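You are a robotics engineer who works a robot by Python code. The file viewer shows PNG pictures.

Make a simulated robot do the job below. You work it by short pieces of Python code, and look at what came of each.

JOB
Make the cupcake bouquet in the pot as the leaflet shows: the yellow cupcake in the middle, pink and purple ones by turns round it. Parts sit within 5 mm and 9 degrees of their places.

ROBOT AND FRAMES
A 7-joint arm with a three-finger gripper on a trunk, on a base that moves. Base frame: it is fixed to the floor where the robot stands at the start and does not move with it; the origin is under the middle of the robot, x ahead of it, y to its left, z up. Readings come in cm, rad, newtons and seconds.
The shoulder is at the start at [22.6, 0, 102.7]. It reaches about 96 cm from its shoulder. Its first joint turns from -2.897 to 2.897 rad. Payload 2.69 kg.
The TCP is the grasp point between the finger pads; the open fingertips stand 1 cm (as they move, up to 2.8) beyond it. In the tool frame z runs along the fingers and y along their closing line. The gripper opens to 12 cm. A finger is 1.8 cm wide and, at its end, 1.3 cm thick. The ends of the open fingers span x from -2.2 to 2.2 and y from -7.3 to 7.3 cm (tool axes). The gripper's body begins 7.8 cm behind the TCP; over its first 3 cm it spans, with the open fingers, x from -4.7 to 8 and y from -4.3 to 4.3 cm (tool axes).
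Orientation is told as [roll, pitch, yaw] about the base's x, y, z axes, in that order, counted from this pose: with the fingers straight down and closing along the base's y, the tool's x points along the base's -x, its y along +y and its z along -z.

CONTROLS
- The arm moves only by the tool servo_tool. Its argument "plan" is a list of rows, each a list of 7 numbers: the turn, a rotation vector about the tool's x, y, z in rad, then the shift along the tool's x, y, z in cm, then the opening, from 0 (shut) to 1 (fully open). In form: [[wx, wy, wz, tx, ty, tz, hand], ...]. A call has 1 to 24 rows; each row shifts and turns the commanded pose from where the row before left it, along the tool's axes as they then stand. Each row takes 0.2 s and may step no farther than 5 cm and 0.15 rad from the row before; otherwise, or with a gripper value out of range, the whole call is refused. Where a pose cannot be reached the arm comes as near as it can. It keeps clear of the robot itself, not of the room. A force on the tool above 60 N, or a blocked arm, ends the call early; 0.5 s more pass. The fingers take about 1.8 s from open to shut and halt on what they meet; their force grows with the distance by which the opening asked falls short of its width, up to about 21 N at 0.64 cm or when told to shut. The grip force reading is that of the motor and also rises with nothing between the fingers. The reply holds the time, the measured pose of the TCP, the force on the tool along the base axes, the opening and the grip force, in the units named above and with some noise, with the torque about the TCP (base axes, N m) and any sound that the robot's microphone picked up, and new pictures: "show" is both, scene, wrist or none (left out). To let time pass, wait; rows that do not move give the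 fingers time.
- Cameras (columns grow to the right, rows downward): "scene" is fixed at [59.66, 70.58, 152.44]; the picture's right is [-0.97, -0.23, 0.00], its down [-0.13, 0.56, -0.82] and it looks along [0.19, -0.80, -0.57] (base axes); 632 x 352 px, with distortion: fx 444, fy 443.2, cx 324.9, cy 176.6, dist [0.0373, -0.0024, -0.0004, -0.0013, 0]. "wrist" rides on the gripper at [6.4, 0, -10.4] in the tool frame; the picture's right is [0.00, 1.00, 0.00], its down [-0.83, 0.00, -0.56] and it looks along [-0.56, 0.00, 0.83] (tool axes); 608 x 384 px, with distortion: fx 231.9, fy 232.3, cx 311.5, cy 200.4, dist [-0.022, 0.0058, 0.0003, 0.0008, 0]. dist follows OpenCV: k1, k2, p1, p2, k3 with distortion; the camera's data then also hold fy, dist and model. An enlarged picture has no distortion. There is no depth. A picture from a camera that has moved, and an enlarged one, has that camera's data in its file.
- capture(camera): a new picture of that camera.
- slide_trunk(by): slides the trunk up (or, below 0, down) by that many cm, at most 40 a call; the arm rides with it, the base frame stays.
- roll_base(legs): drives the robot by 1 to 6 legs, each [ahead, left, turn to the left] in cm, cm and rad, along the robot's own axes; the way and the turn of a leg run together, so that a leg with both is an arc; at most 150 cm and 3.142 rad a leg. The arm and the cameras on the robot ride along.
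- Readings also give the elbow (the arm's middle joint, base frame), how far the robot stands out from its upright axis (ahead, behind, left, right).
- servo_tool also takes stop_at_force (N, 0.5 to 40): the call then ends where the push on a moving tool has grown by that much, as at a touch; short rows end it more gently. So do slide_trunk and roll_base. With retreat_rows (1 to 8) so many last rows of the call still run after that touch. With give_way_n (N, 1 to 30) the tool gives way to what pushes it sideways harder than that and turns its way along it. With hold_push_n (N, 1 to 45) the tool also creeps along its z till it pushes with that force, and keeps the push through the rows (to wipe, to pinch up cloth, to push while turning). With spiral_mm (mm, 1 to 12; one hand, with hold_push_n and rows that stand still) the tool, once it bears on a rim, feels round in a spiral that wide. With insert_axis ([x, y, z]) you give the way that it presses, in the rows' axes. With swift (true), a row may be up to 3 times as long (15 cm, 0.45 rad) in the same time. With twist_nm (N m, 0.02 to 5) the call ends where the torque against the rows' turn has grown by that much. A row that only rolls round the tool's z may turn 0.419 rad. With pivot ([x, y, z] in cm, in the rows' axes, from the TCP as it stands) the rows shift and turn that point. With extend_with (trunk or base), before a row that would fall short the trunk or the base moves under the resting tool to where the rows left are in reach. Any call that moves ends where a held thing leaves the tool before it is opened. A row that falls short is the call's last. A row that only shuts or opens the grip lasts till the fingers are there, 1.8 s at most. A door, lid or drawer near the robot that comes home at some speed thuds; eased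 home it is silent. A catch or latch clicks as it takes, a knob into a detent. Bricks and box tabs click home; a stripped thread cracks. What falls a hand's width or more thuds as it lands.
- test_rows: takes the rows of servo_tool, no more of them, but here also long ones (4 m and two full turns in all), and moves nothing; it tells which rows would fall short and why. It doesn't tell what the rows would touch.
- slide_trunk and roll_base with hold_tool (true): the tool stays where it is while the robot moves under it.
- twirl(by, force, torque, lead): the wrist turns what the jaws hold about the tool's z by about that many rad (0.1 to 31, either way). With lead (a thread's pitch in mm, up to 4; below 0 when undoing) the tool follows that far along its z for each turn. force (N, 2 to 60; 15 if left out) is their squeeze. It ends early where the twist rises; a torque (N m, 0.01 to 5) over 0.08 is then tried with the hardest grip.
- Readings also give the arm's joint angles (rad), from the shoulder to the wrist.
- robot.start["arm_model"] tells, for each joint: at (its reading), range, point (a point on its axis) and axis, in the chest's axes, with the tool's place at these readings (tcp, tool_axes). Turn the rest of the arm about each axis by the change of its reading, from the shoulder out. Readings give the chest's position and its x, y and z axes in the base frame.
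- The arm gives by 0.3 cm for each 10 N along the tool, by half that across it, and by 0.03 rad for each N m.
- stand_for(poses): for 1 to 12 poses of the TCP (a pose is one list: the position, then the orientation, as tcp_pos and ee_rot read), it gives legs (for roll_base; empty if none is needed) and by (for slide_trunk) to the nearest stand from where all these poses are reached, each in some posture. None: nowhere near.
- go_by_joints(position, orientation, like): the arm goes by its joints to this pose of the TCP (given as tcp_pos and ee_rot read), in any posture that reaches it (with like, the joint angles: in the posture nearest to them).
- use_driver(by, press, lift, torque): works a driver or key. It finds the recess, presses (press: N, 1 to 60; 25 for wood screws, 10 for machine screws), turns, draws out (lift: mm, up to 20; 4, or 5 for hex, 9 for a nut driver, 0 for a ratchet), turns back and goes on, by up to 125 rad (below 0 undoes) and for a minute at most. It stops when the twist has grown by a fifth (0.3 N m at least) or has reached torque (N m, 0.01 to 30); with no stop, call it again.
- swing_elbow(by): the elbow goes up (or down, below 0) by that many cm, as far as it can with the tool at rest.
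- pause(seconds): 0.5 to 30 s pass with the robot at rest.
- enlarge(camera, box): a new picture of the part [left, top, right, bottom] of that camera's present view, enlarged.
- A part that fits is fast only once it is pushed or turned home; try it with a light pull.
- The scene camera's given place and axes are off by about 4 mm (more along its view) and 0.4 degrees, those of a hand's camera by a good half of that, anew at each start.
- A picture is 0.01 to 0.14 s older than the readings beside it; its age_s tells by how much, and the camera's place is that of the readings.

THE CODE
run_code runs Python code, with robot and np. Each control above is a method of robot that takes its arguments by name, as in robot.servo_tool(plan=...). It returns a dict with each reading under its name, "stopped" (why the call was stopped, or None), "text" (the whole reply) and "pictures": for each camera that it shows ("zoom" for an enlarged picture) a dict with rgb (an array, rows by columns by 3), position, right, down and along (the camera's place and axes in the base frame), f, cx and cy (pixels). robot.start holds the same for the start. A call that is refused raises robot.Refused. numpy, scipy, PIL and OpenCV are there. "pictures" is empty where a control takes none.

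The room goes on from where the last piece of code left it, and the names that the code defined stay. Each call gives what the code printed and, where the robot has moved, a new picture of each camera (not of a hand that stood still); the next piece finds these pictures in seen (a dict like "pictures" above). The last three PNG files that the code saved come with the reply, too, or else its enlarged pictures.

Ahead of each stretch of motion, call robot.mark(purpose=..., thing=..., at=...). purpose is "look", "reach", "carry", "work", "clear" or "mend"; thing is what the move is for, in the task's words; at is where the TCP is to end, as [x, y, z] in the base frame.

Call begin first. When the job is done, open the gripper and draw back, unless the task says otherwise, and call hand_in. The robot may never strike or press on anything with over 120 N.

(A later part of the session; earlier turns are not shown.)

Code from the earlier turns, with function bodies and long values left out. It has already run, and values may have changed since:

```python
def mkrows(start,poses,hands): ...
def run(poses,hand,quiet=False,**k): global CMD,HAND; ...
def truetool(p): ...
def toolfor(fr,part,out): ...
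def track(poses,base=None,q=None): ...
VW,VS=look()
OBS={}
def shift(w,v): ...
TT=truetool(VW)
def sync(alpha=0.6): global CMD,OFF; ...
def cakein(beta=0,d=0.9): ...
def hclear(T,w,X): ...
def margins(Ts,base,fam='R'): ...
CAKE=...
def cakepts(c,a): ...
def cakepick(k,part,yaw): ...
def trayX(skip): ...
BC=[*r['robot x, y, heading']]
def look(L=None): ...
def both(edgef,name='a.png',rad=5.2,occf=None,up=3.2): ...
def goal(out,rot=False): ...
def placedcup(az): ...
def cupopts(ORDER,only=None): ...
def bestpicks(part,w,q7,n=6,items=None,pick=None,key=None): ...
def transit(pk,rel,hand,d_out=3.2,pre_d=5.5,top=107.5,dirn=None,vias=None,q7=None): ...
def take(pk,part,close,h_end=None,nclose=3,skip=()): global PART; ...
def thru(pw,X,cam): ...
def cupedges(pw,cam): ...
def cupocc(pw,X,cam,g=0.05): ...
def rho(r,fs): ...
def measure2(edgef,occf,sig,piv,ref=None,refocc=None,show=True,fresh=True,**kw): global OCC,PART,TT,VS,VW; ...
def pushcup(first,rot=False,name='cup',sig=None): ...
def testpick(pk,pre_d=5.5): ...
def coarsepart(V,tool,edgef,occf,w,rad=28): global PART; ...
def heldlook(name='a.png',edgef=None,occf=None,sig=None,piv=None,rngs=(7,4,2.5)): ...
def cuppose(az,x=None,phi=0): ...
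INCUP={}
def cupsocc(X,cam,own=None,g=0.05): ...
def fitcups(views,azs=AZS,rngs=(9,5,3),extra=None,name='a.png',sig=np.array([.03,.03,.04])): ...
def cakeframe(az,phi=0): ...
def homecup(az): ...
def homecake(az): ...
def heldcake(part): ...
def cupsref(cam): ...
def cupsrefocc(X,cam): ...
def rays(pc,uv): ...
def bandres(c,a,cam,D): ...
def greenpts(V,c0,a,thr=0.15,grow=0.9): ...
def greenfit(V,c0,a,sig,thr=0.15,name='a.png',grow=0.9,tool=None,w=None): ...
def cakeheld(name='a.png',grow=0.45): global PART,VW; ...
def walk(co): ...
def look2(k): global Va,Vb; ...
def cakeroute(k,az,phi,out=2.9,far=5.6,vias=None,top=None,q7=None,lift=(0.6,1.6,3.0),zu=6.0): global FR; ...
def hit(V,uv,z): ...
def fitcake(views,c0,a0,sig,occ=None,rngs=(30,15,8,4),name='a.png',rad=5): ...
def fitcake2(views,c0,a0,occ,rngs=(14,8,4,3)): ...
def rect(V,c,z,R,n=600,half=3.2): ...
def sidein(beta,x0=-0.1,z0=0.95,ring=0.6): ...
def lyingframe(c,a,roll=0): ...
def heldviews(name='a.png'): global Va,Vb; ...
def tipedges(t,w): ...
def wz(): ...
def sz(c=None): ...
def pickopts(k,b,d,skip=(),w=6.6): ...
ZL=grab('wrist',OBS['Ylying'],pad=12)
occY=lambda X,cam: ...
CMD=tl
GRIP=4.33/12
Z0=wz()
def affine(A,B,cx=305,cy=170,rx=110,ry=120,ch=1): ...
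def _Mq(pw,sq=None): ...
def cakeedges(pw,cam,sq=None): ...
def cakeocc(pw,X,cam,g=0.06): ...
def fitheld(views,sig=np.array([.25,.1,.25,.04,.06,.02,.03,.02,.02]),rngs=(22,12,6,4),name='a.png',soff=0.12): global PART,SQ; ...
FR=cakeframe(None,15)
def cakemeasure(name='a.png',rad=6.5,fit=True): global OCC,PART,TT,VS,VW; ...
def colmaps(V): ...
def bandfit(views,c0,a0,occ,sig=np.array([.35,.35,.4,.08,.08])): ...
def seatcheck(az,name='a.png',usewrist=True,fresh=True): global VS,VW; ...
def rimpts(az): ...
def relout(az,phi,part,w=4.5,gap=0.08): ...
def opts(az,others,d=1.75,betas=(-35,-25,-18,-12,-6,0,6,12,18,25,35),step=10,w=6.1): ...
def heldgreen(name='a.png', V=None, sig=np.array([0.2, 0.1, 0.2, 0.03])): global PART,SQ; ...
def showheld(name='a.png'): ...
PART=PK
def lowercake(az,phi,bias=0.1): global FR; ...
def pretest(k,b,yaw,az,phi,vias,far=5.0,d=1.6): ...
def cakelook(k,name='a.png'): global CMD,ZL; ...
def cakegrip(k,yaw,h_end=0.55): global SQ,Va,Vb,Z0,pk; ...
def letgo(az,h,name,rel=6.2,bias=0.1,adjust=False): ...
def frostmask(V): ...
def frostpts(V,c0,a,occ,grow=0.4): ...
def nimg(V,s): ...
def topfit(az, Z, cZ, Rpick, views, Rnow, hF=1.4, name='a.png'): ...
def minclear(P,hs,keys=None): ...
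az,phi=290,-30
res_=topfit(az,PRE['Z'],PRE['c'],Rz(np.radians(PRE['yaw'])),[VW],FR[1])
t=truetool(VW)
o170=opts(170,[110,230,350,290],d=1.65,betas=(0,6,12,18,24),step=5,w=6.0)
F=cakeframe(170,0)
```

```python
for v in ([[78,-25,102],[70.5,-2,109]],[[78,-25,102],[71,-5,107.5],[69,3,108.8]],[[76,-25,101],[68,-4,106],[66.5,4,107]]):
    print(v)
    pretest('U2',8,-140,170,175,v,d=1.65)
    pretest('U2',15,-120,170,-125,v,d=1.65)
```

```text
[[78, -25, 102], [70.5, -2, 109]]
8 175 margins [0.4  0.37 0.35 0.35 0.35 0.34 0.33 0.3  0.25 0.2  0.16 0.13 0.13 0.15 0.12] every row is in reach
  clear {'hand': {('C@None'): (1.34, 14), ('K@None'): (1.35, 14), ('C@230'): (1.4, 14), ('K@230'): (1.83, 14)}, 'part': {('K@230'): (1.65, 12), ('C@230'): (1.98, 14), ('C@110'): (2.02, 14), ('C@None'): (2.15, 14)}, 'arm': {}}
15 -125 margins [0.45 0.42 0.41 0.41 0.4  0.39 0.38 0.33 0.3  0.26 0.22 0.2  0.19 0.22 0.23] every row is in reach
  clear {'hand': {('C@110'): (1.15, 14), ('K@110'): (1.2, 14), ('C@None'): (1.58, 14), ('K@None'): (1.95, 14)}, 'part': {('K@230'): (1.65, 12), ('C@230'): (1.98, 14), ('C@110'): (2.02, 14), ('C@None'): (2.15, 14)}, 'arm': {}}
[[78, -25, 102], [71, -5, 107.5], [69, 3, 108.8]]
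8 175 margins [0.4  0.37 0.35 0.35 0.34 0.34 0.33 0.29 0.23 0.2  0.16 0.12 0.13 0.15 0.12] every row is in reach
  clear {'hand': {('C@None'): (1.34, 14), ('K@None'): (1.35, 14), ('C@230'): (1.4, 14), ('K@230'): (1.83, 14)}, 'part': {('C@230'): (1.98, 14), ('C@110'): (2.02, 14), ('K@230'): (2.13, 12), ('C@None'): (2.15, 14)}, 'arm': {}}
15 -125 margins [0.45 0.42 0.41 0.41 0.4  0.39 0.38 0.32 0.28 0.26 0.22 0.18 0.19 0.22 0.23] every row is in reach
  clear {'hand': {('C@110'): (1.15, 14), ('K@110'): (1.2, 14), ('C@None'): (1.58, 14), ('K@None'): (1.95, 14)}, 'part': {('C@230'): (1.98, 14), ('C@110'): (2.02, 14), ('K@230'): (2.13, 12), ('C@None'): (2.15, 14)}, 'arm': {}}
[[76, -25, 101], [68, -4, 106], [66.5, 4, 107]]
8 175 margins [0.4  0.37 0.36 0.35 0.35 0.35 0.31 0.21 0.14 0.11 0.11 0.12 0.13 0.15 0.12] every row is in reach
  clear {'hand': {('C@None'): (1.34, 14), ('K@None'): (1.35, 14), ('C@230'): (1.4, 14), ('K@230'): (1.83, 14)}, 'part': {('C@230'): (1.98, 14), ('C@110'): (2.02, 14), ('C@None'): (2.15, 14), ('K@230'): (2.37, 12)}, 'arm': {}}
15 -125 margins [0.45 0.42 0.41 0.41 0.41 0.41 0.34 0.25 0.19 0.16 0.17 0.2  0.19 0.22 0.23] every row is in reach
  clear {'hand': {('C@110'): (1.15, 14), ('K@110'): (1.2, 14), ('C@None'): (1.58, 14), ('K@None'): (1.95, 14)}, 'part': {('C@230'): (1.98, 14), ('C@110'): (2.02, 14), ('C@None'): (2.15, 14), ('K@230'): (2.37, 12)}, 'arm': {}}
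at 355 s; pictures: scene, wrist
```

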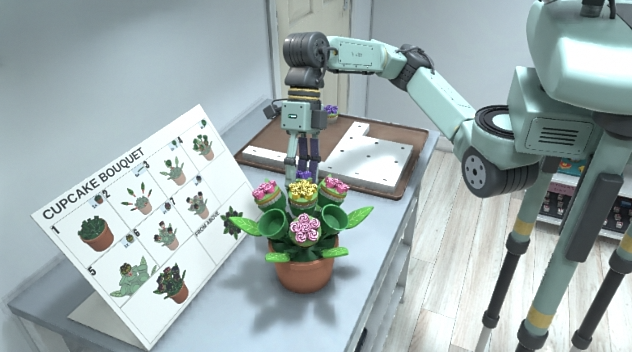

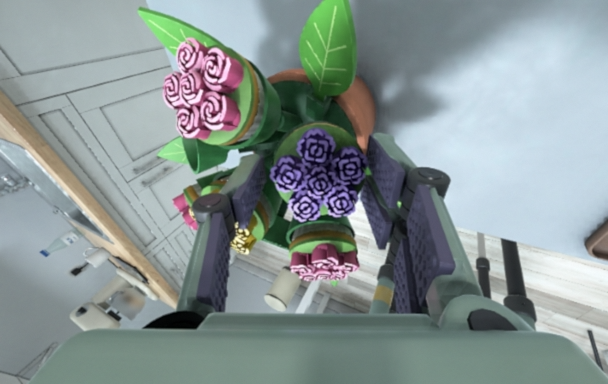

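```python
k='U2';yaw=-150
PK=cakein(8,1.72); pk=cakepick(k,PK,yaw); sync()
dn=-CMD[1][:,2]+0.10*CMD[1][:,1]
go=transit(pk,6.1/12,0.6,d_out=3.6,pre_d=6.5,dirn=dn,vias=[[84,-16,106.5]])
cl=dict(zip(go.__code__.co_freevars,[c.cell_contents for c in go.__closure__])); print(minclear([CMD]+cl['P0']+cl['P'],[cl['rel']]*(1+len(cl['P0']))+cl['hs']))
print([p[0].round(1).tolist() for p in cl['P0']+cl['P']])
```

```text
17 every row is in reach
  ik err 0.0 margin 0.27 q end [ 1.39  1.77 -1.47  1.19 -1.53  1.65  0.85] elbow zmin 110.0
  clear {'hand': {('K@290'): (0.17, 0), ('K@None'): (1.02, 0), ('C@290'): (1.07, 0), ('K@350'): (1.44, 0)}, 'part': {}, 'arm': {}}
[ 0.1  0.2  0.4  0.9  1.6  3.   4.7  6.5  8.7 11.9 15.5 19.2 22.8 26.5 30.3 33.1 35.7 38.6 41.6 44.2 44.8]
[[81.2, 0.4, 102.9], [81.2, -0.3, 104.0], [81.2, -0.9, 105.0], [81.3, -1.2, 105.5], [81.3, -1.5, 106.9], [81.6, -3.8, 107.7], [82.6, -7.8, 107.4], [83.4, -11.8, 107.0], [84.0, -15.9, 106.5], [84.5, -19.9, 106.0], [85.0, -23.9, 105.3], [85.4, -28.0, 104.6], [85.9, -32.0, 103.7], [86.3, -35.9, 102.8], [86.6, -39.9, 101.7], [86.9, -43.9, 100.6], [87.1, -47.8, 99.4], [87.3, -51.7, 98.1], [87.3, -55.6, 97.0], [87.5, -57.0, 94.8], [87.6, -57.1, 93.3]]
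at 355 s; pictures: scene, wrist
```

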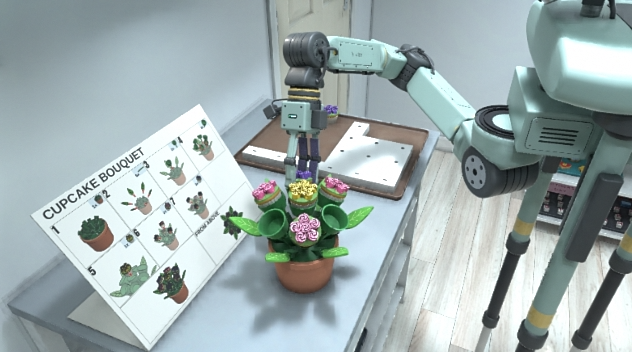

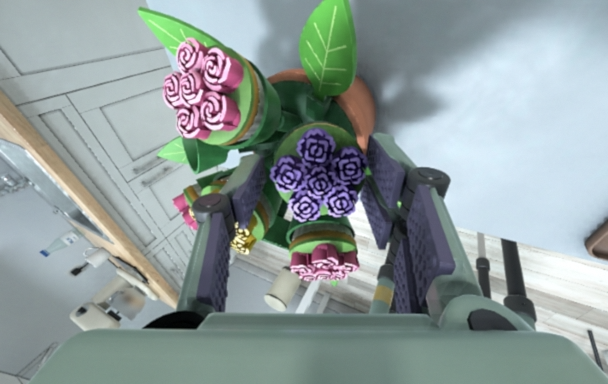

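```python
go('purple cupcake','second purple cupcake'); cakelook(k)
```

```text
at [ 81.373  -1.081 105.573] miss [0.12  0.151 0.079] rot miss mrad [-2. -1.  4.] 
stop: None | t 360.0 tcp [87.81, -57.19, 93.75] rot [0.002, 0.143, 2.095] F [0.3, -0.1, 0.3] M [0.03, 0.01, 0.01] w 7.17 gf 0.0
   q [1.389, 1.785, -1.477, 1.18, -1.517, 1.646, 0.84] elbow [51.98, -43.81, 110.25] base [20.02, -9.73, -0.011] chest [32.47, -9.75, 102.55]
    ["joints allow a turn about the tool's z of: [2.094, -3.84]"]
   at [ 87.631 -56.989  93.674] miss [0.06  0.076 0.333] rot miss mrad [-4.  1.  1.] 
green fit n 414 inliers 414 sectors of 12: 12 dx [ 0.041 -0.313  0.001]
true [ 87.631 -56.989  93.674] reading [87.81, -57.19, 93.75] centre [ 88.126 -58.267  86.031] in tool [0.254 0.192 7.759]
at 360 s; pictures: scene, wrist, a.png
```

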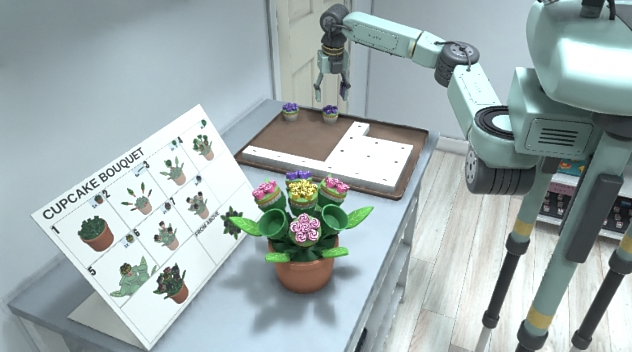

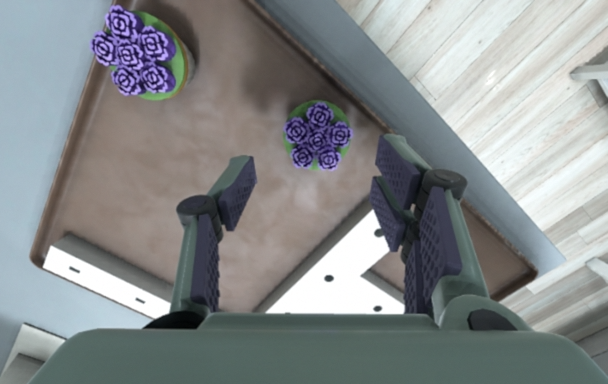

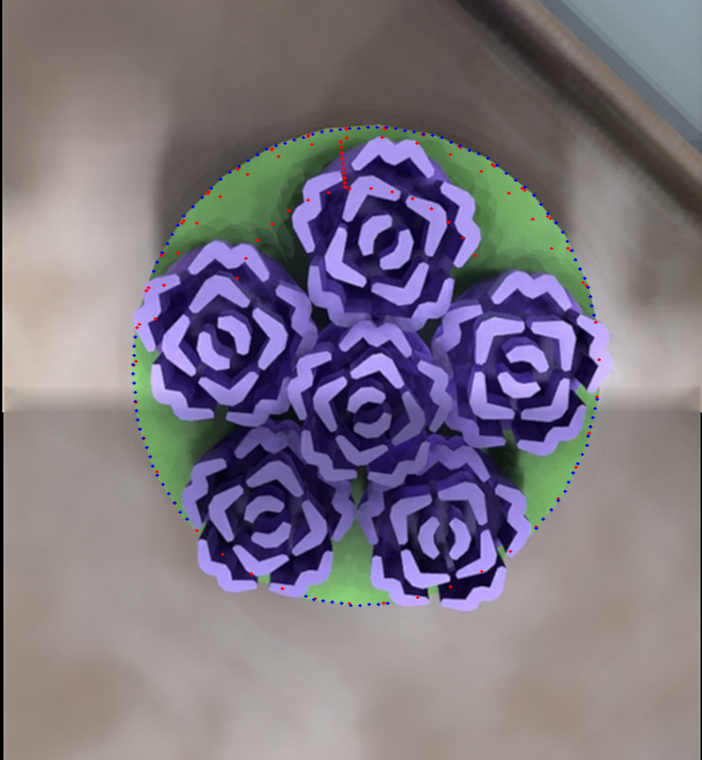

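```python
PRE=dict(Z=ZL,c=CAKE[k].copy(),yaw=yaw); cakegrip(k,yaw)
```

```text
clear {'hand': {('table'): (2.21, 4), ('U3'): (5.97, 3)}, 'part': {}, 'arm': {}}
stop: None | t 363.7 tcp [88.12, -58.31, 86.89] rot [0.001, 0.143, 2.097] F [0.4, 0.3, 0.6] M [-0.03, -0.02, -0.03] w 4.47 gf 2.4
   q [1.393, 1.695, -1.539, 1.189, -1.574, 1.55, 0.834] elbow [51.97, -44.6, 106.88] base [20.03, -9.73, -0.011] chest [32.47, -9.75, 102.55]
    ['mean force: [0.01, 0.0, 0.18]', "joints allow a turn about the tool's z of: [2.094, -3.84]"]
   at [ 88.146 -58.079  86.925] miss [0.081 0.082 0.02 ] rot miss mrad [-4.  1.  2.] 
held outline n 324 inl 282 dx [ 0.03 -0.   -0.08 -0.  ] tips under frosting top 1.88
at 364 s; pictures: scene, wrist, a.png
```

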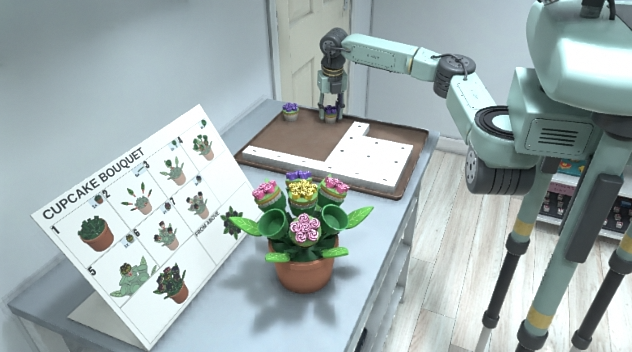

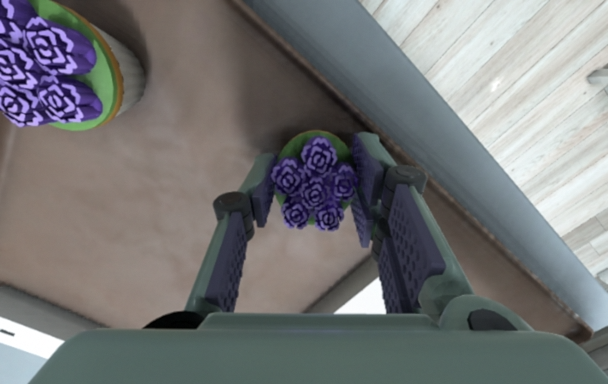

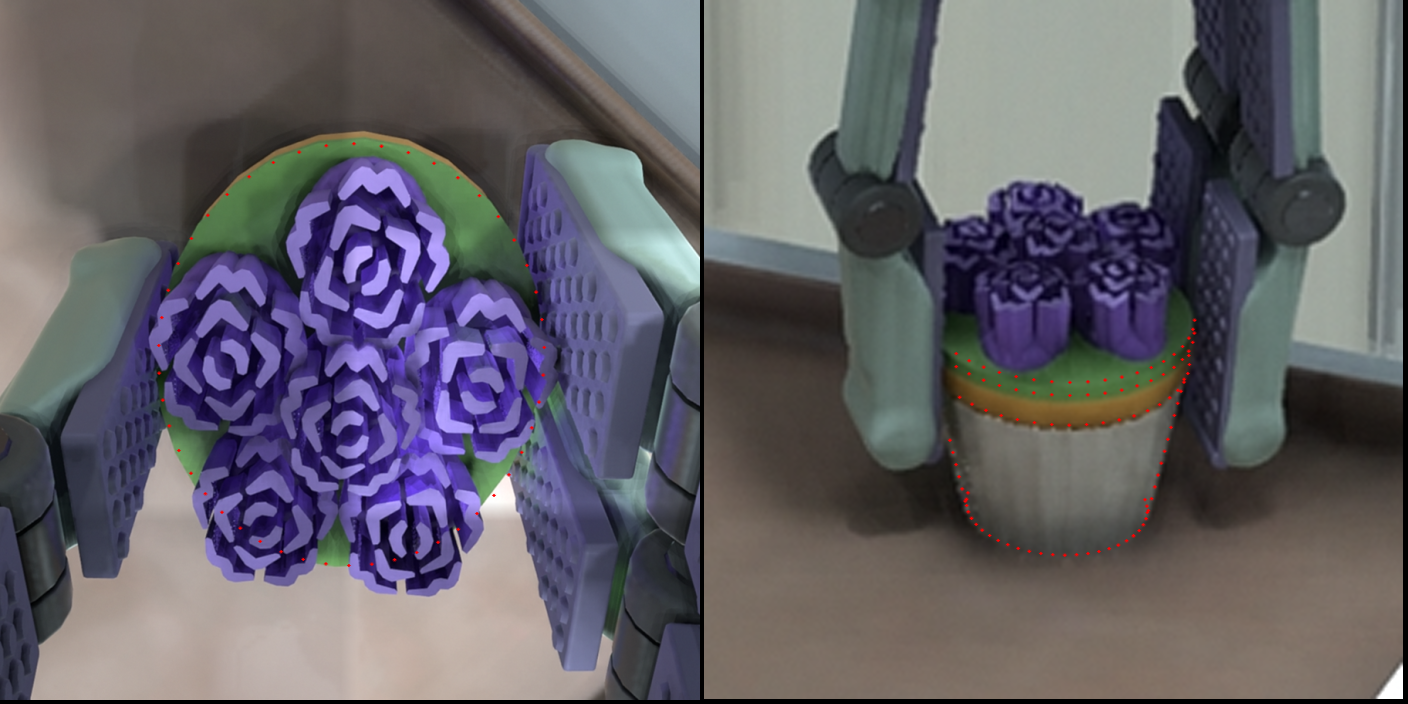

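```python
az,phi=170,175
sync(); t0=CMD[0]+CMD[1]@PART[0]; print(t0,PART[0])
P=cakeroute(k,az,phi,out=3.0,far=5.0,lift=(0.45,1.0,2.4),zu=5.0,vias=[t0+[-1.5,4.5,9.0],[77,-25,102],[69.5,-5,107],[67.8,3.5,108]])
robot.mark(purpose='carry',thing='second purple cupcake',at=list(map(float,toolfor(FR,PART,0.6)[0])))
r=run(P[:2],GRIP); Z1=wz(); print(affine(Z0,Z1,300,215,110,125,2))
```

```text
[ 88.18  -58.308  86.112] [ 0.033 -0.002  0.807]
26 every row is in reach
  ik err 0.42 margin 0.0 q end [ 0.64  2.1  -0.9   2.42 -1.28  1.68  0.57] elbow zmin 108.0
  clear {'hand': {('K@None'): (2.24, 23), ('C@170'): (2.37, 23), ('K@230'): (2.54, 23), ('K@110'): (2.88, 23)}, 'part': {('C@170'): (1.27, 23), ('K@230'): (2.64, 20), ('table'): (2.72, 0), ('K@110'): (3.53, 23)}, 'arm': {}}
[[88.2, -58.3, 86.6], [88.2, -58.3, 87.1], [88.2, -58.3, 88.5], [88.2, -58.3, 89.9], [88.0, -57.8, 92.4], [87.0, -54.8, 94.6], [86.1, -52.0, 95.9], [84.9, -48.5, 97.1], [83.8, -45.0, 98.0], [82.6, -41.4, 98.8], [81.4, -37.8, 99.5], [80.2, -34.2, 100.2], [78.9, -30.6, 100.8], [77.7, -27.0, 101.6], [76.4, -23.4, 102.4], [75.0, -19.9, 103.4], [73.6, -16.5, 104.3], [72.2, -13.0, 105.3], [70.8, -9.4, 106.1], [69.7, -5.8, 106.9], [68.7, -2.1, 107.5], [68.0, 1.7, 107.8], [67.8, 5.1, 107.9], [68.2, 8.7, 106.7], [69.0, 10.0, 104.8], [69.7, 9.9, 103.6]]
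stop: None | t 364.5 tcp [88.1, -58.29, 87.76] rot [0.001, 0.143, 2.097] F [-0.3, -0.4, 0.1] M [-0.02, 0.02, -0.03] w 4.52 gf 3.7
   q [1.391, 1.709, -1.531, 1.182, -1.566, 1.562, 0.831] elbow [51.87, -44.16, 107.55] base [20.02, -9.73, -0.011] chest [32.47, -9.75, 102.55]
    ["joints allow a turn about the tool's z of: [2.094, -3.84]"]
   at [ 88.241 -58.12   87.754] miss [ 0.135  0.061 -0.153] rot miss mrad [-2. -3.  2.] 
(0.978, [[1.007, 0.001], [-0.0, 1.0]], array([-0.,  0.]))
at 364 s; pictures: scene, wrist, 1991_zoom.png
```

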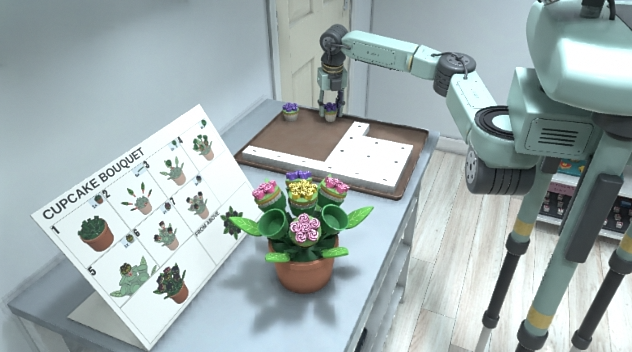

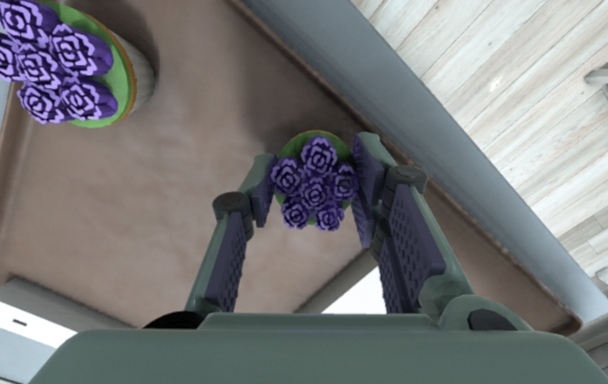

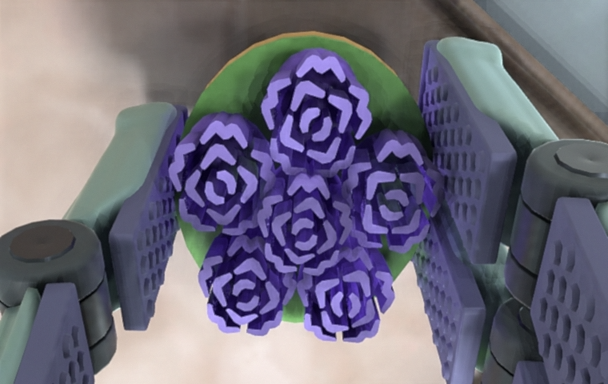

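```python
tr=track(P[2:]); print(np.round(tr[:,:9],2)); print(margins(P[2:],BC)[0].round(2))
rr=robot.test_rows(plan=mkrows(CMD,P[2:],[GRIP]*len(P[2:]))); print(rr['text'])
```

```text
[[ 1.38  1.72 -1.52  1.17 -1.55  1.58  0.83  0.    0.43]
 [ 1.38  1.74 -1.51  1.16 -1.54  1.6   0.82  0.    0.41]
 [ 1.39  1.77 -1.48  1.17 -1.52  1.63  0.8   0.    0.38]
 [ 1.45  1.8  -1.43  1.3  -1.48  1.64  0.76  0.    0.37]
 [ 1.5   1.81 -1.39  1.43 -1.45  1.64  0.71  0.    0.36]
 [ 1.56  1.81 -1.34  1.56 -1.42  1.65  0.69  0.    0.35]
 [ 1.6   1.81 -1.29  1.69 -1.39  1.65  0.65  0.    0.35]
 [ 1.63  1.81 -1.24  1.8  -1.36  1.65  0.62  0.    0.35]
 [ 1.65  1.81 -1.19  1.91 -1.33  1.65  0.6   0.    0.35]
 [ 1.66  1.81 -1.14  2.01 -1.3   1.65  0.57  0.    0.35]
 [ 1.67  1.82 -1.09  2.1  -1.26  1.65  0.55  0.    0.35]
 [ 1.66  1.82 -1.03  2.17 -1.23  1.65  0.53  0.    0.34]
 [ 1.63  1.84 -0.96  2.24 -1.18  1.65  0.52  0.    0.32]
 [ 1.6   1.85 -0.89  2.3  -1.14  1.65  0.5   0.    0.27]
 [ 1.56  1.88 -0.82  2.35 -1.09  1.65  0.49  0.    0.22]
 [ 1.5   1.92 -0.75  2.38 -1.04  1.65  0.49  0.    0.18]
 [ 1.43  1.96 -0.69  2.41 -1.    1.64  0.5   0.    0.16]
 [ 1.34  2.02 -0.65  2.42 -0.98  1.63  0.5   0.    0.15]
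 [ 1.24  2.08 -0.62  2.42 -0.97  1.62  0.51  0.    0.08]
 [ 1.11  2.15 -0.64  2.4  -0.98  1.61  0.53  0.    0.01]
 [ 0.93  2.16 -0.68  2.39 -1.04  1.64  0.54  0.42  0.  ]
 [ 0.74  2.16 -0.79  2.38 -1.15  1.67  0.56  0.31  0.  ]
 [ 0.66  2.15 -0.87  2.41 -1.23  1.67  0.56  0.    0.02]
 [ 0.64  2.1  -0.91  2.42 -1.28  1.68  0.57  0.    0.06]]
[0.43 0.41 0.38 0.36 0.35 0.35 0.35 0.35 0.34 0.34 0.34 0.34 0.32 0.27 0.22 0.18 0.16 0.15 0.15 0.14 0.12 0.12 0.14 0.14]
every row is in reach
at 364 s; pictures: scene, wrist
```

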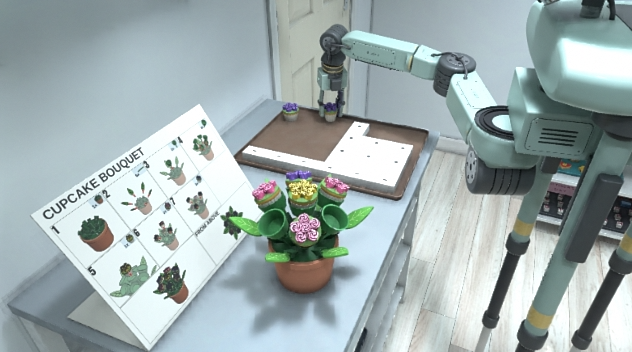

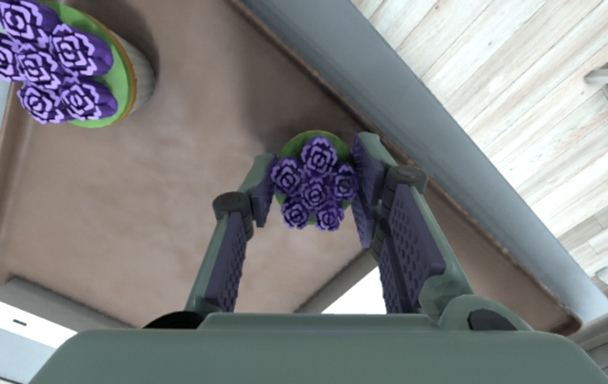

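```python
r=run(P[2:],GRIP); Z1=wz(); print(affine(Z0,Z1,300,215,110,125,2)); cakemeasure(fit=True)
```

```text
stop: None | t 369.6 tcp [69.48, 9.75, 104.34] rot [0.528, 0.171, -1.745] F [-0.4, -0.3, -0.5] M [0.01, 0.01, -0.01] w 4.52 gf 3.5
   q [0.621, 2.066, -0.892, 2.421, -1.29, 1.728, 0.576] elbow [68.56, -25.47, 121.39] base [20.03, -9.73, -0.011] chest [32.49, -9.76, 102.57]
    ["joints allow a turn about the tool's z of: [2.443, -3.665]"]
   at [ 69.462   9.673 104.317] miss [ 0.162 -0.14   0.001] rot miss mrad [ 3. -5. -1.] 
(0.922, [[1.01, 0.002], [0.0, 1.0]], array([-0. ,  0.1]))
wrist reg shift [-9 11] q 0.237 n 195 med 0.37 e [ 0.093 -0.078 -0.107] [-0.1  0.8 -2.6]
held fit n [51, 114] med 0.64 dx [ 0.06 -0.01  0.02] mrad [-2. -1. -2.] SQ [0.86  1.003 0.998] scene off [-0.01 -0.02  0.02]
tip in socket frame [0.265 0.084 2.966] tilt mrad [ 2. -6.  2.]
at 370 s; pictures: scene, wrist, b.png, a.png
```

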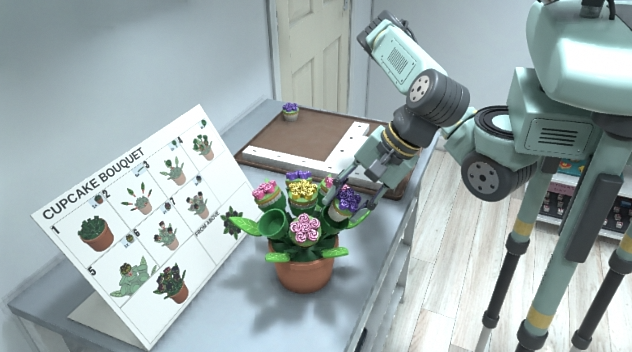

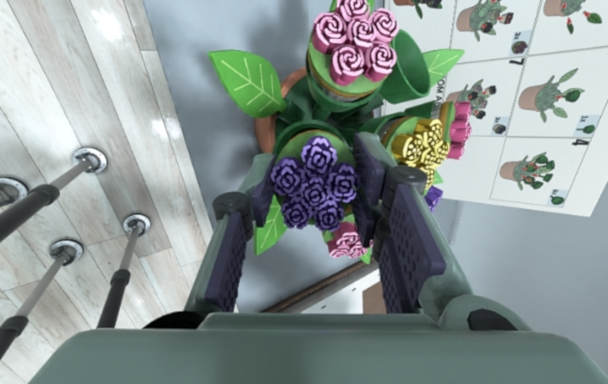

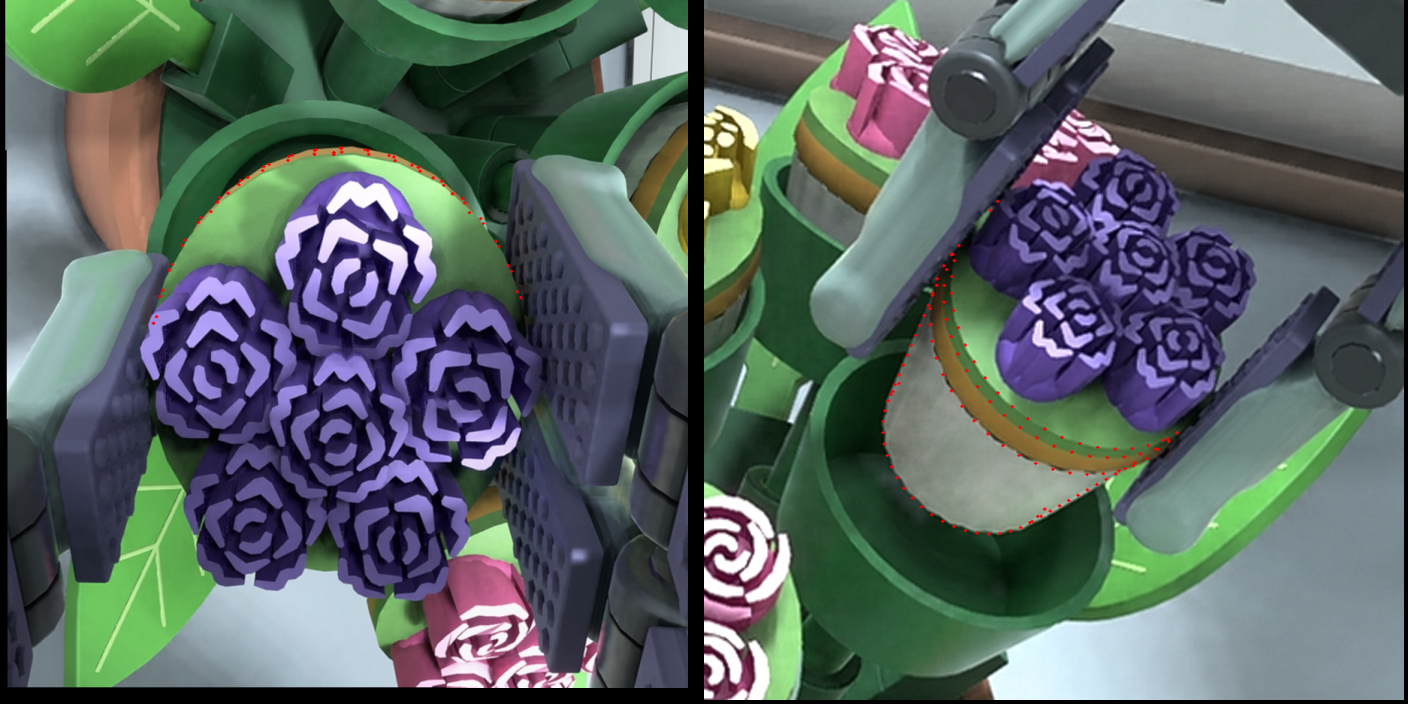

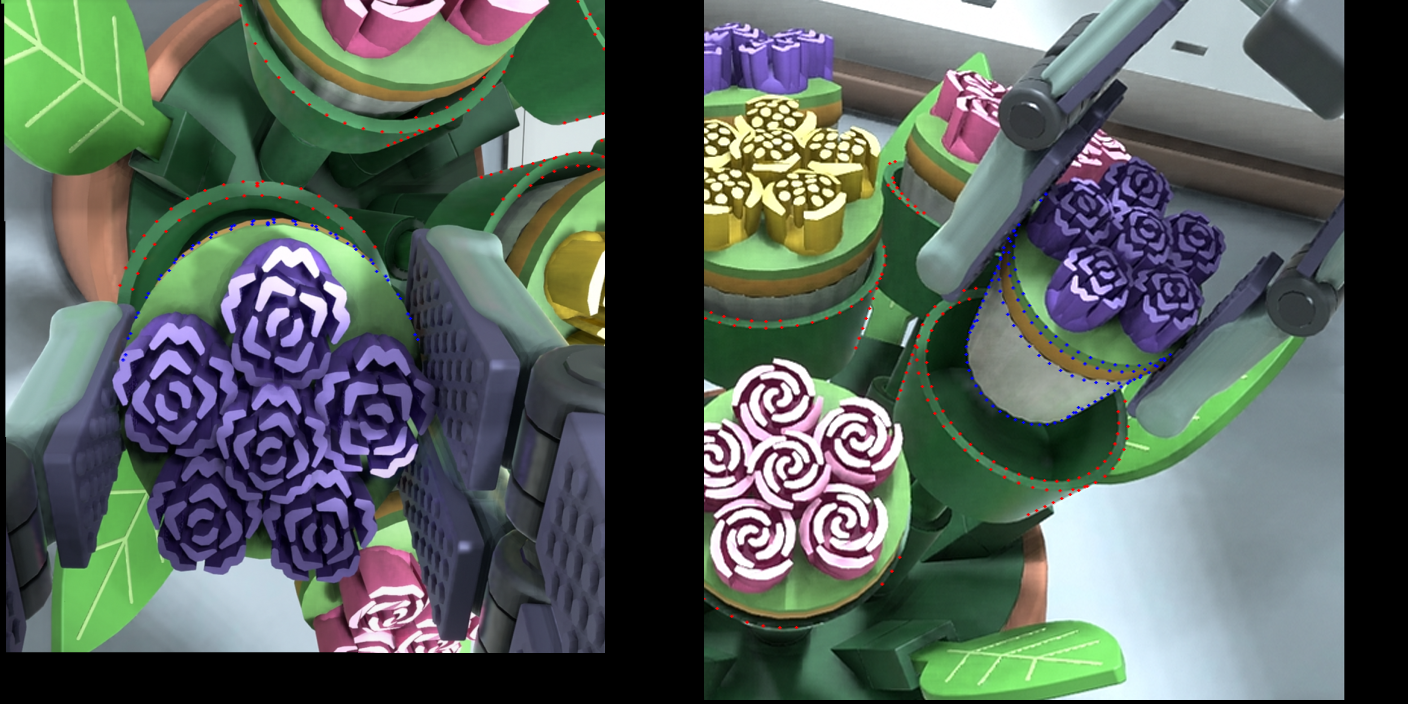

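```python
h=lowercake(az,phi,bias=0.06)
```

```text
release height 0.66
  clear {'hand': {('C@230'): (1.12, 6), ('C@None'): (1.18, 6), ('K@None'): (1.46, 6), ('K@230'): (1.67, 6)}, 'part': {}, 'arm': {}}
stop: None | t 371.2 tcp [70.24, 9.64, 102.23] rot [0.52, 0.167, -1.748] F [0.5, -0.3, -0.2] M [-0.03, -0.04, 0.02] w 4.52 gf 4.1
   q [0.621, 2.033, -0.951, 2.449, -1.344, 1.709, 0.581] elbow [69.63, -26.32, 120.27] base [20.02, -9.73, -0.011] chest [32.58, -9.92, 102.52]
    ["joints allow a turn about the tool's z of: [2.443, -3.491]"]
   at [ 70.383   9.466 102.28 ] miss [ 0.138 -0.134  0.067] rot miss mrad [ 0. -2. -0.] 
wrist reg shift [-5 15] q 0.186 n 169 med 0.43 e [-0.039 -0.059 -0.157] [ 1.2  2.  -1.9]
tip in socket frame [-0.047  0.026  0.776] tilt mrad [-2.  1.  3.]
at 371 s; pictures: scene, wrist, a.png
```

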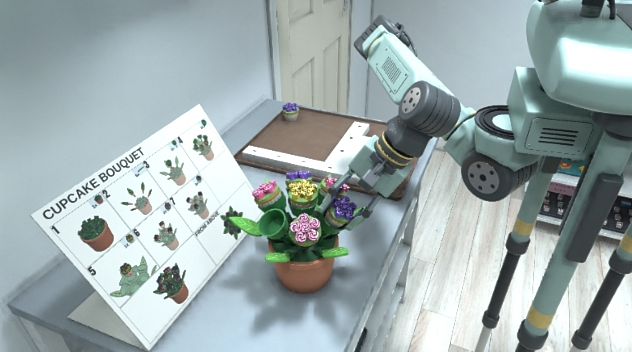

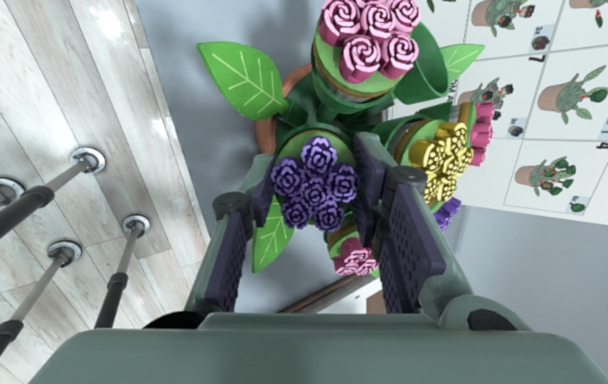

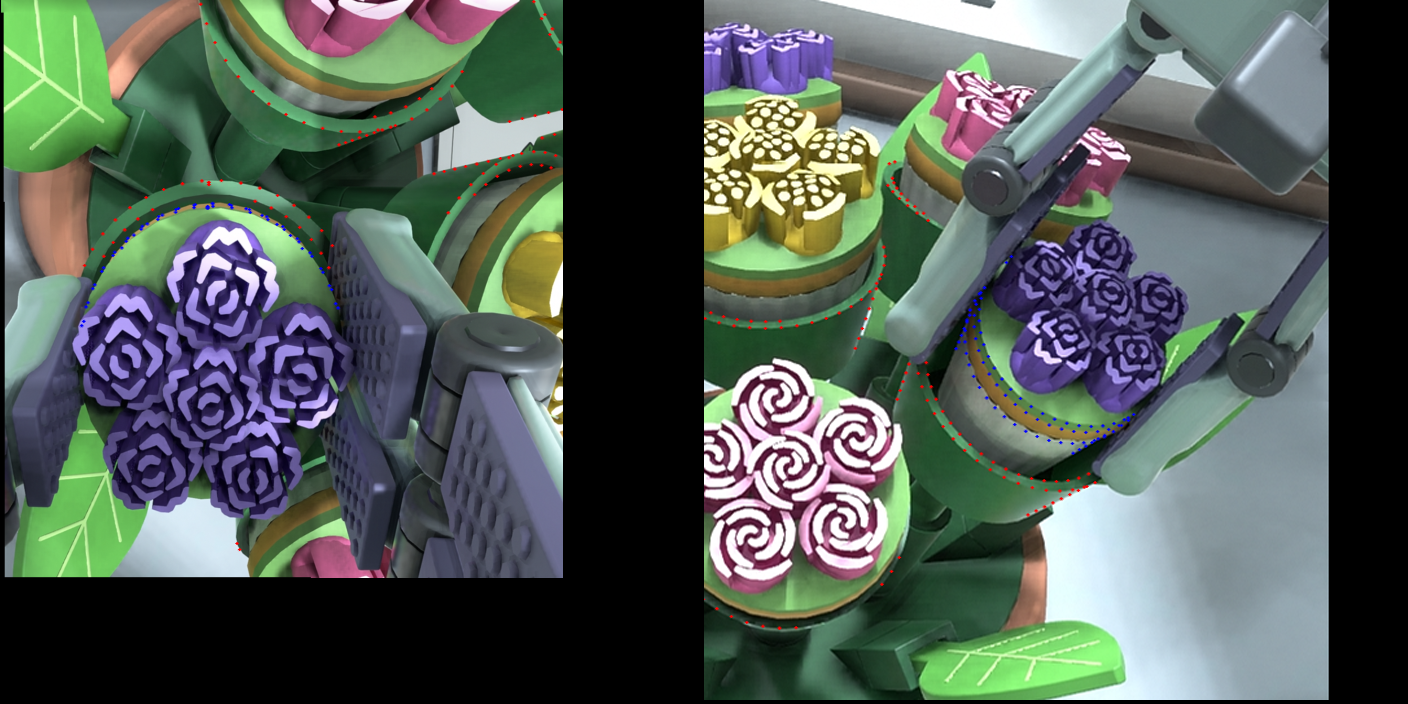

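```python
X_=np.vstack([OBS[j] for j in OBS if j[:2] in('K@','C@','L@') and j!='C@170']); c_=hclear(TT,6.1,X_); print(c_); assert c_>0.35
letgo(az,h,'second purple cupcake',rel=6.1,adjust=False)
```

```text
0.5956230408558554
adjust [0. 0. 0.]
stop: None | t 372.2 tcp [70.24, 9.63, 102.24] rot [0.52, 0.167, -1.748] F [0.0, -0.1, -0.3] M [-0.01, -0.01, -0.01] w 6.11 gf 0.1
   q [0.621, 2.032, -0.951, 2.449, -1.344, 1.709, 0.581] elbow [69.63, -26.32, 120.27] base [20.03, -9.73, -0.011] chest [32.57, -9.92, 102.52]
    ['mean force: [-0.18, -0.22, -0.25]', "joints allow a turn about the tool's z of: [2.443, -3.491]"]
   at [ 70.381   9.459 102.278] miss [ 0.136 -0.141  0.066] rot miss mrad [ 1. -2. -0.] 
wrist reg shift [-7 16] q 0.208 n 148 med 0.37 e [-0.032 -0.097 -0.167] [-0.4  1.5 -0.4]
band fit [ 0.19  0.01 -0.13] [1.4 1. ]
cake [ 71.05   9.7  100.9 ] axis [-0.49   0.09   0.867] elev 60.1 az 169.5 n [51, 82] med 0.48
seat offset in cup frame (out,tang,up) [ 0.2  -0.03 -0.04] tilt to cup deg [ 0.  -0.6] | to nominal [0.45 0.02 0.  ] 1.8
at 372 s; pictures: scene, wrist, a.png
```

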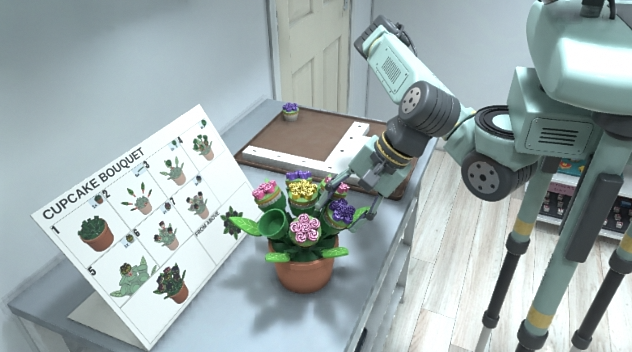

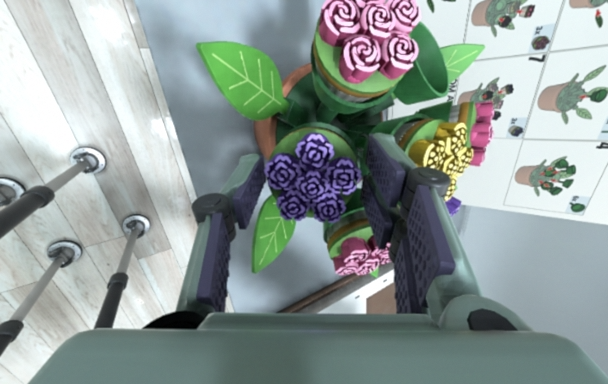

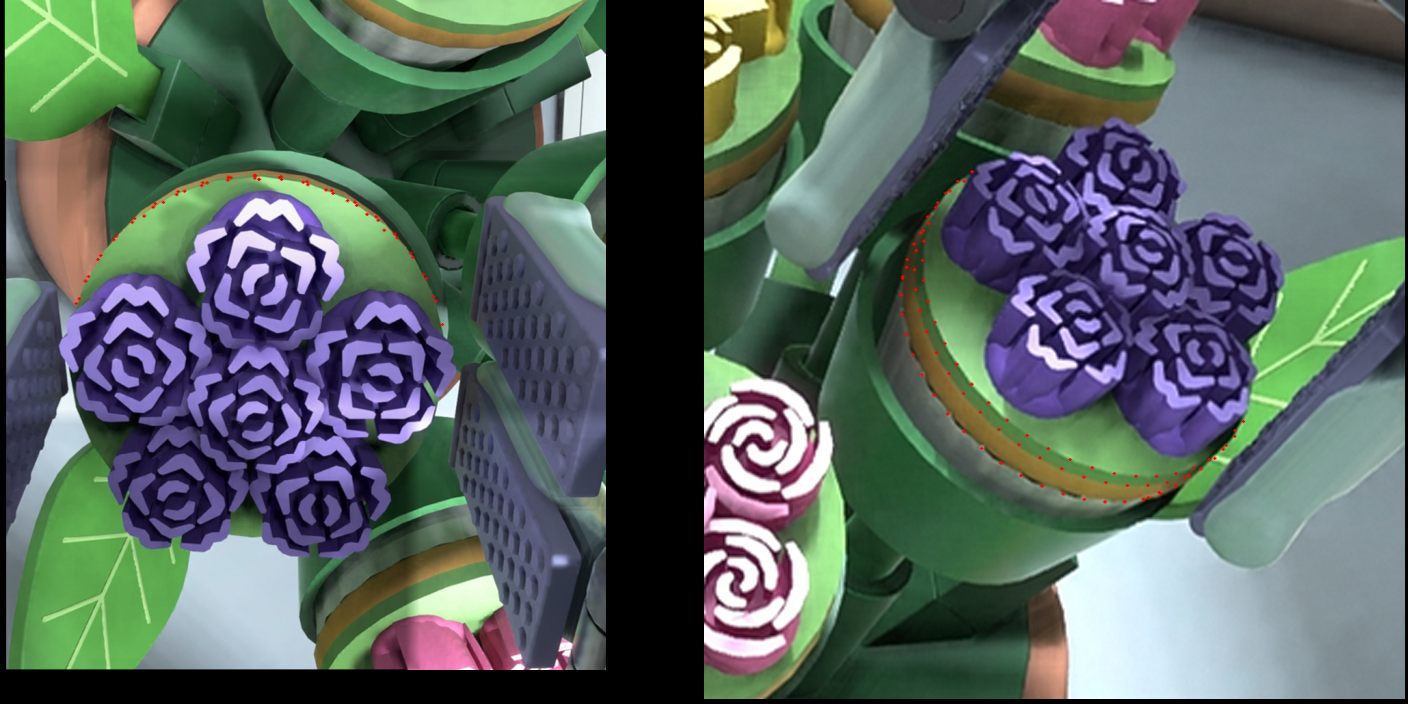

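```python
o50=opts(50,[110,230,350,290,170],d=1.7,betas=(12,18,21,24,30),step=5,w=6.0)
print(sorted(o50,key=lambda x:(x[0],x[1])))
print(margins([toolfor(cakeframe(50,-75),cakein(24,1.7),o) for o in (5,3,1.2)],BC))
t=truetool(VW); print(t[1].T@(INCUP[170][0]-t[0])); print(cakeframe(50,0))
```

```text
[(18, -85, 0.36, 0.99, 0.05, 0.4), (18, -80, 0.55, 0.99, 0.05, 0.3), (18, -75, 0.57, 0.99, 0.05, 0.2), (18, -70, 0.52, 0.99, 0.05, 0.1), (18, -65, 0.55, 0.99, 0.05, -0.0), (21, -105, 0.35, 1.11, 0.06, 0.7), (21, -100, 0.26, 1.11, 0.06, 0.6), (21, -90, 0.29, 1.11, 0.08, 0.5), (21, -85, 0.43, 1.11, 0.08, 0.4), (21, -80, 0.64, 1.11, 0.08, 0.3), (21, -75, 0.65, 1.11, 0.08, 0.2), (21, -70, 0.6, 1.11, 0.08, 0.1), (21, -65, 0.58, 1.11, 0.08, 0.0), (21, -60, 0.63, 1.11, 0.08, -0.1), (21, -55, 0.65, 1.11, 0.07, -0.2), (21, -50, 0.65, 1.11, 0.06, -0.3), (21, -45, 0.66, 1.11, 0.05, -0.4), (24, -115, 0.55, 1.2, 0.06, 0.9), (24, -110, 0.46, 1.2, 0.07, 0.8), (24, -105, 0.36, 1.2, 0.08, 0.7), (24, -100, 0.28, 1.2, 0.09, 0.7), (24, -95, 0.28, 1.2, 0.1, 0.6), (24, -90, 0.35, 1.2, 0.1, 0.5), (24, -85, 0.51, 1.2, 0.11, 0.4), (24, -80, 0.68, 1.2, 0.11, 0.3), (24, -75, 0.72, 1.2, 0.12, 0.2), (24, -70, 0.62, 1.2, 0.12, 0.1), (24, -65, 0.59, 1.2, 0.11, 0.0), (24, -60, 0.63, 1.2, 0.11, -0.1), (24, -55, 0.67, 1.2, 0.1, -0.2), (24, -50, 0.69, 1.2, 0.09, -0.2), (24, -45, 0.73, 1.2, 0.08, -0.3), (24, -40, 0.76, 1.2, 0.07, -0.4), (24, -35, 0.87, 1.2, 0.05, -0.5), (30, -125, 0.72, 1.41, 0.06, 1.1), (30, -120, 0.63, 1.41, 0.08, 1.0), (30, -115, 0.53, 1.41, 0.1, 1.0), (30, -110, 0.45, 1.41, 0.11, 0.9), (30, -105, 0.37, 1.41, 0.13, 0.8), (30, -100, 0.35, 1.41, 0.14, 0.7), (30, -95, 0.41, 1.41, 0.15, 0.6), (30, -90, 0.49, 1.41, 0.16, 0.5), (30, -85, 0.61, 1.41, 0.17, 0.4), (30, -80, 0.78, 1.41, 0.18, 0.3),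 (30, -75, 0.87, 1.41, 0.18, 0.2), (30, -70, 0.75, 1.41, 0.18, 0.2), (30, -65, 0.7, 1.41, 0.18, 0.1), (30, -60, 0.67, 1.41, 0.17, -0.0), (30, -55, 0.7, 1.41, 0.17, -0.1), (30, -50, 0.74, 1.41, 0.16, -0.2), (30, -45, 0.75, 1.41, 0.14, -0.3), (30, -40, 0.76, 1.41, 0.13, -0.4), (30, -35, 0.83, 1.41, 0.11, -0.5), (30, -30, 0.97, 1.41, 0.09, -0.6), (30, -25, 1.19, 1.41, 0.06, -0.7)]
(array([0.115, 0.144, 0.169]), array([[ 0.249,  2.018, -1.37 ,  1.403, -1.006,  1.892,  0.173],
       [ 0.289,  1.991, -1.363,  1.478, -1.016,  1.863,  0.198],
       [ 0.322,  1.968, -1.36 ,  1.542, -1.027,  1.838,  0.217]]))
[-0.048 -0.161  1.627]
(array([ 83.43 ,  14.213, 101.024]), array([[ 0.556, -0.769,  0.316],
       [ 0.665,  0.64 ,  0.386],
       [-0.498, -0.004,  0.867]]))
at 372 s; pictures: none, as the robot has not moved
```

```python
print(OBS['leaflet'].min(0),OBS['leaflet'].max(0))
for b in (20,22,24):
    pretest('U3',b,-120,50,-75,[[94,-20,103],[88.5,2,108.8],[86,12,108.6]],d=1.68,far=4.8)
b=22
for ph in (-80,-75,-60,-50):
    pt=cakein(b,1.68);h_=relout(50,ph,pt,4.5,0.05);X_=np.vstack([OBS[j] for j in OBS if j[:2] in('K@','C@','L@') and j!='C@50']);F=cakeframe(50,ph);inw=-cakeframe(50,0)[1][:,0]
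    print(ph,h_,[round(hclear(shift(toolfor(F,pt,h_),inw*bb),6.0,X_),2) for bb in (0,0.1,0.2,0.3)],[round(hclear(shift(toolfor(F,pt,h_),inw*bb),4.5,rimpts(50)),2) for bb in (0,0.1,0.2,0.3)])
```

```text
[ 93.501 -12.318  81.7  ] [115.537  31.854 107.9  ]
20 -75 margins [0.46 0.42 0.39 0.37 0.34 0.31 0.27 0.23 0.17 0.12 0.09 0.06 0.08 0.1  0.13] every row is in reach
  clear {'hand': {('C@350'): (0.83, 14), ('C@110'): (0.9, 14), ('K@350'): (1.09, 14), ('K@110'): (1.24, 14)}, 'part': {('K@350'): (1.6, 12), ('C@110'): (1.95, 14), ('C@350'): (2.01, 14), ('C@None'): (2.42, 14)}, 'arm': {}}
22 -75 margins [0.47 0.43 0.4  0.38 0.35 0.32 0.29 0.24 0.19 0.14 0.11 0.08 0.1  0.12 0.15] every row is in reach
  clear {'hand': {('C@350'): (0.87, 14), ('C@110'): (0.9, 14), ('K@350'): (1.08, 14), ('K@110'): (1.26, 14)}, 'part': {('K@350'): (1.6, 12), ('C@110'): (1.95, 14), ('C@350'): (2.01, 14), ('C@None'): (2.42, 14)}, 'arm': {}}
24 -75 margins [0.48 0.44 0.41 0.39 0.36 0.34 0.3  0.26 0.21 0.16 0.13 0.1  0.12 0.14 0.17] every row is in reach
  clear {'hand': {('C@350'): (0.92, 14), ('C@110'): (0.92, 14), ('K@350'): (1.08, 14), ('K@110'): (1.28, 14)}, 'part': {('K@350'): (1.6, 12), ('C@110'): (1.95, 14), ('C@350'): (2.01, 14), ('C@None'): (2.42, 14)}, 'arm': {}}
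-80 1.08 [0.63, 0.57, 0.51, 0.43] [0.05, 0.05, 0.05, 0.06]
-75 1.08 [0.66, 0.59, 0.54, 0.49] [0.06, 0.06, 0.06, 0.05]
-60 1.08 [0.61, 0.59, 0.57, 0.53] [0.05, 0.05, 0.05, 0.05]
-50 1.08 [0.64, 0.61, 0.58, 0.55] [0.05, 0.06, 0.06, 0.06]
at 372 s; pictures: scene, wrist
```

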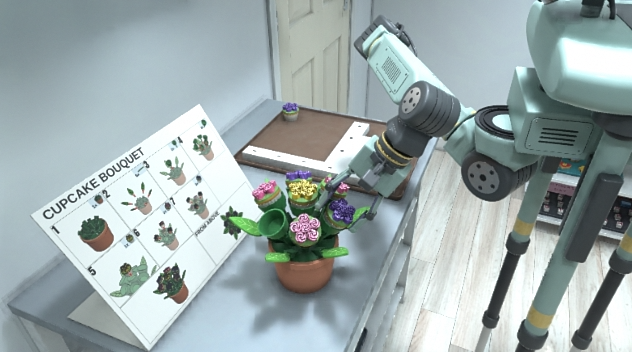

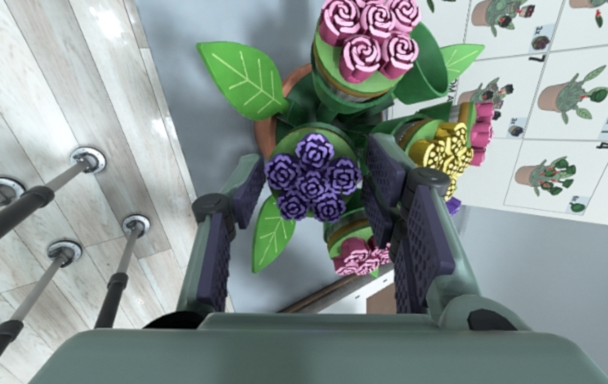

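```python
k='U3';yaw=-120
PK=cakein(22,1.72); pk=cakepick(k,PK,yaw); sync()
dn=-CMD[1][:,2]-0.05*CMD[1][:,1]
go=transit(pk,6.1/12,0.6,d_out=3.3,pre_d=6.5,dirn=dn,vias=[[69.5,2,108.2],[76,-15,107],[90,-41,101.5]])
cl=dict(zip(go.__code__.co_freevars,[c.cell_contents for c in go.__closure__])); print(minclear([CMD]+cl['P0']+cl['P'],[cl['rel']]*(1+len(cl['P0']))+cl['hs']))
print([p[0].round(1).tolist() for p in cl['P0']+cl['P']]); print(margins(cl['P0']+cl['P'],BC)[0].round(2))
PP=cl['P0']+cl['P']; print(robot.test_rows(plan=mkrows(CMD,PP[:24],[0.5]*len(PP[:24])))['text'])
```

```text
21 every row is in reach
  ik err 0.0 margin 0.11 q end [ 1.23  1.63 -1.31  1.11 -1.78  1.47  0.38] elbow zmin 106.0
  clear {'hand': {('K@170'): (0.28, 0), ('K@None'): (1.44, 0), ('C@170'): (2.09, 0), ('K@230'): (2.11, 0)}, 'part': {}, 'arm': {}}
[ 0.2  0.4  1.4  2.6  3.4  3.8  3.9  4.7  6.1  7.   8.8 11.7 15.2 18.8 22.3 25.7 29.4 33.  36.  38.9 41.5 43.7 44.5]
[[69.4, 9.6, 103.7], [68.5, 9.5, 105.1], [68.0, 9.5, 106.4], [68.1, 7.6, 107.9], [69.0, 3.7, 108.1], [70.2, -0.3, 108.1], [71.6, -4.2, 108.0], [73.0, -8.0, 107.7], [74.6, -11.8, 107.3], [76.3, -15.6, 106.9], [78.0, -19.3, 106.5], [79.9, -22.9, 105.9], [81.8, -26.5, 105.2], [83.8, -30.1, 104.4], [85.8, -33.6, 103.6], [87.8, -37.1, 102.6], [89.7, -40.5, 101.6], [91.7, -44.0, 100.5], [93.7, -47.4, 99.2], [95.6, -50.7, 97.7], [97.5, -54.1, 96.3], [98.7, -55.3, 94.1], [99.1, -55.5, 92.8]]
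[0.13 0.15 0.13 0.13 0.16 0.15 0.16 0.18 0.22 0.27 0.33 0.38 0.39 0.4  0.41 0.42 0.42 0.42 0.42 0.42 0.42 0.44 0.46]
every row is in reach
at 372 s; pictures: scene, wrist
```

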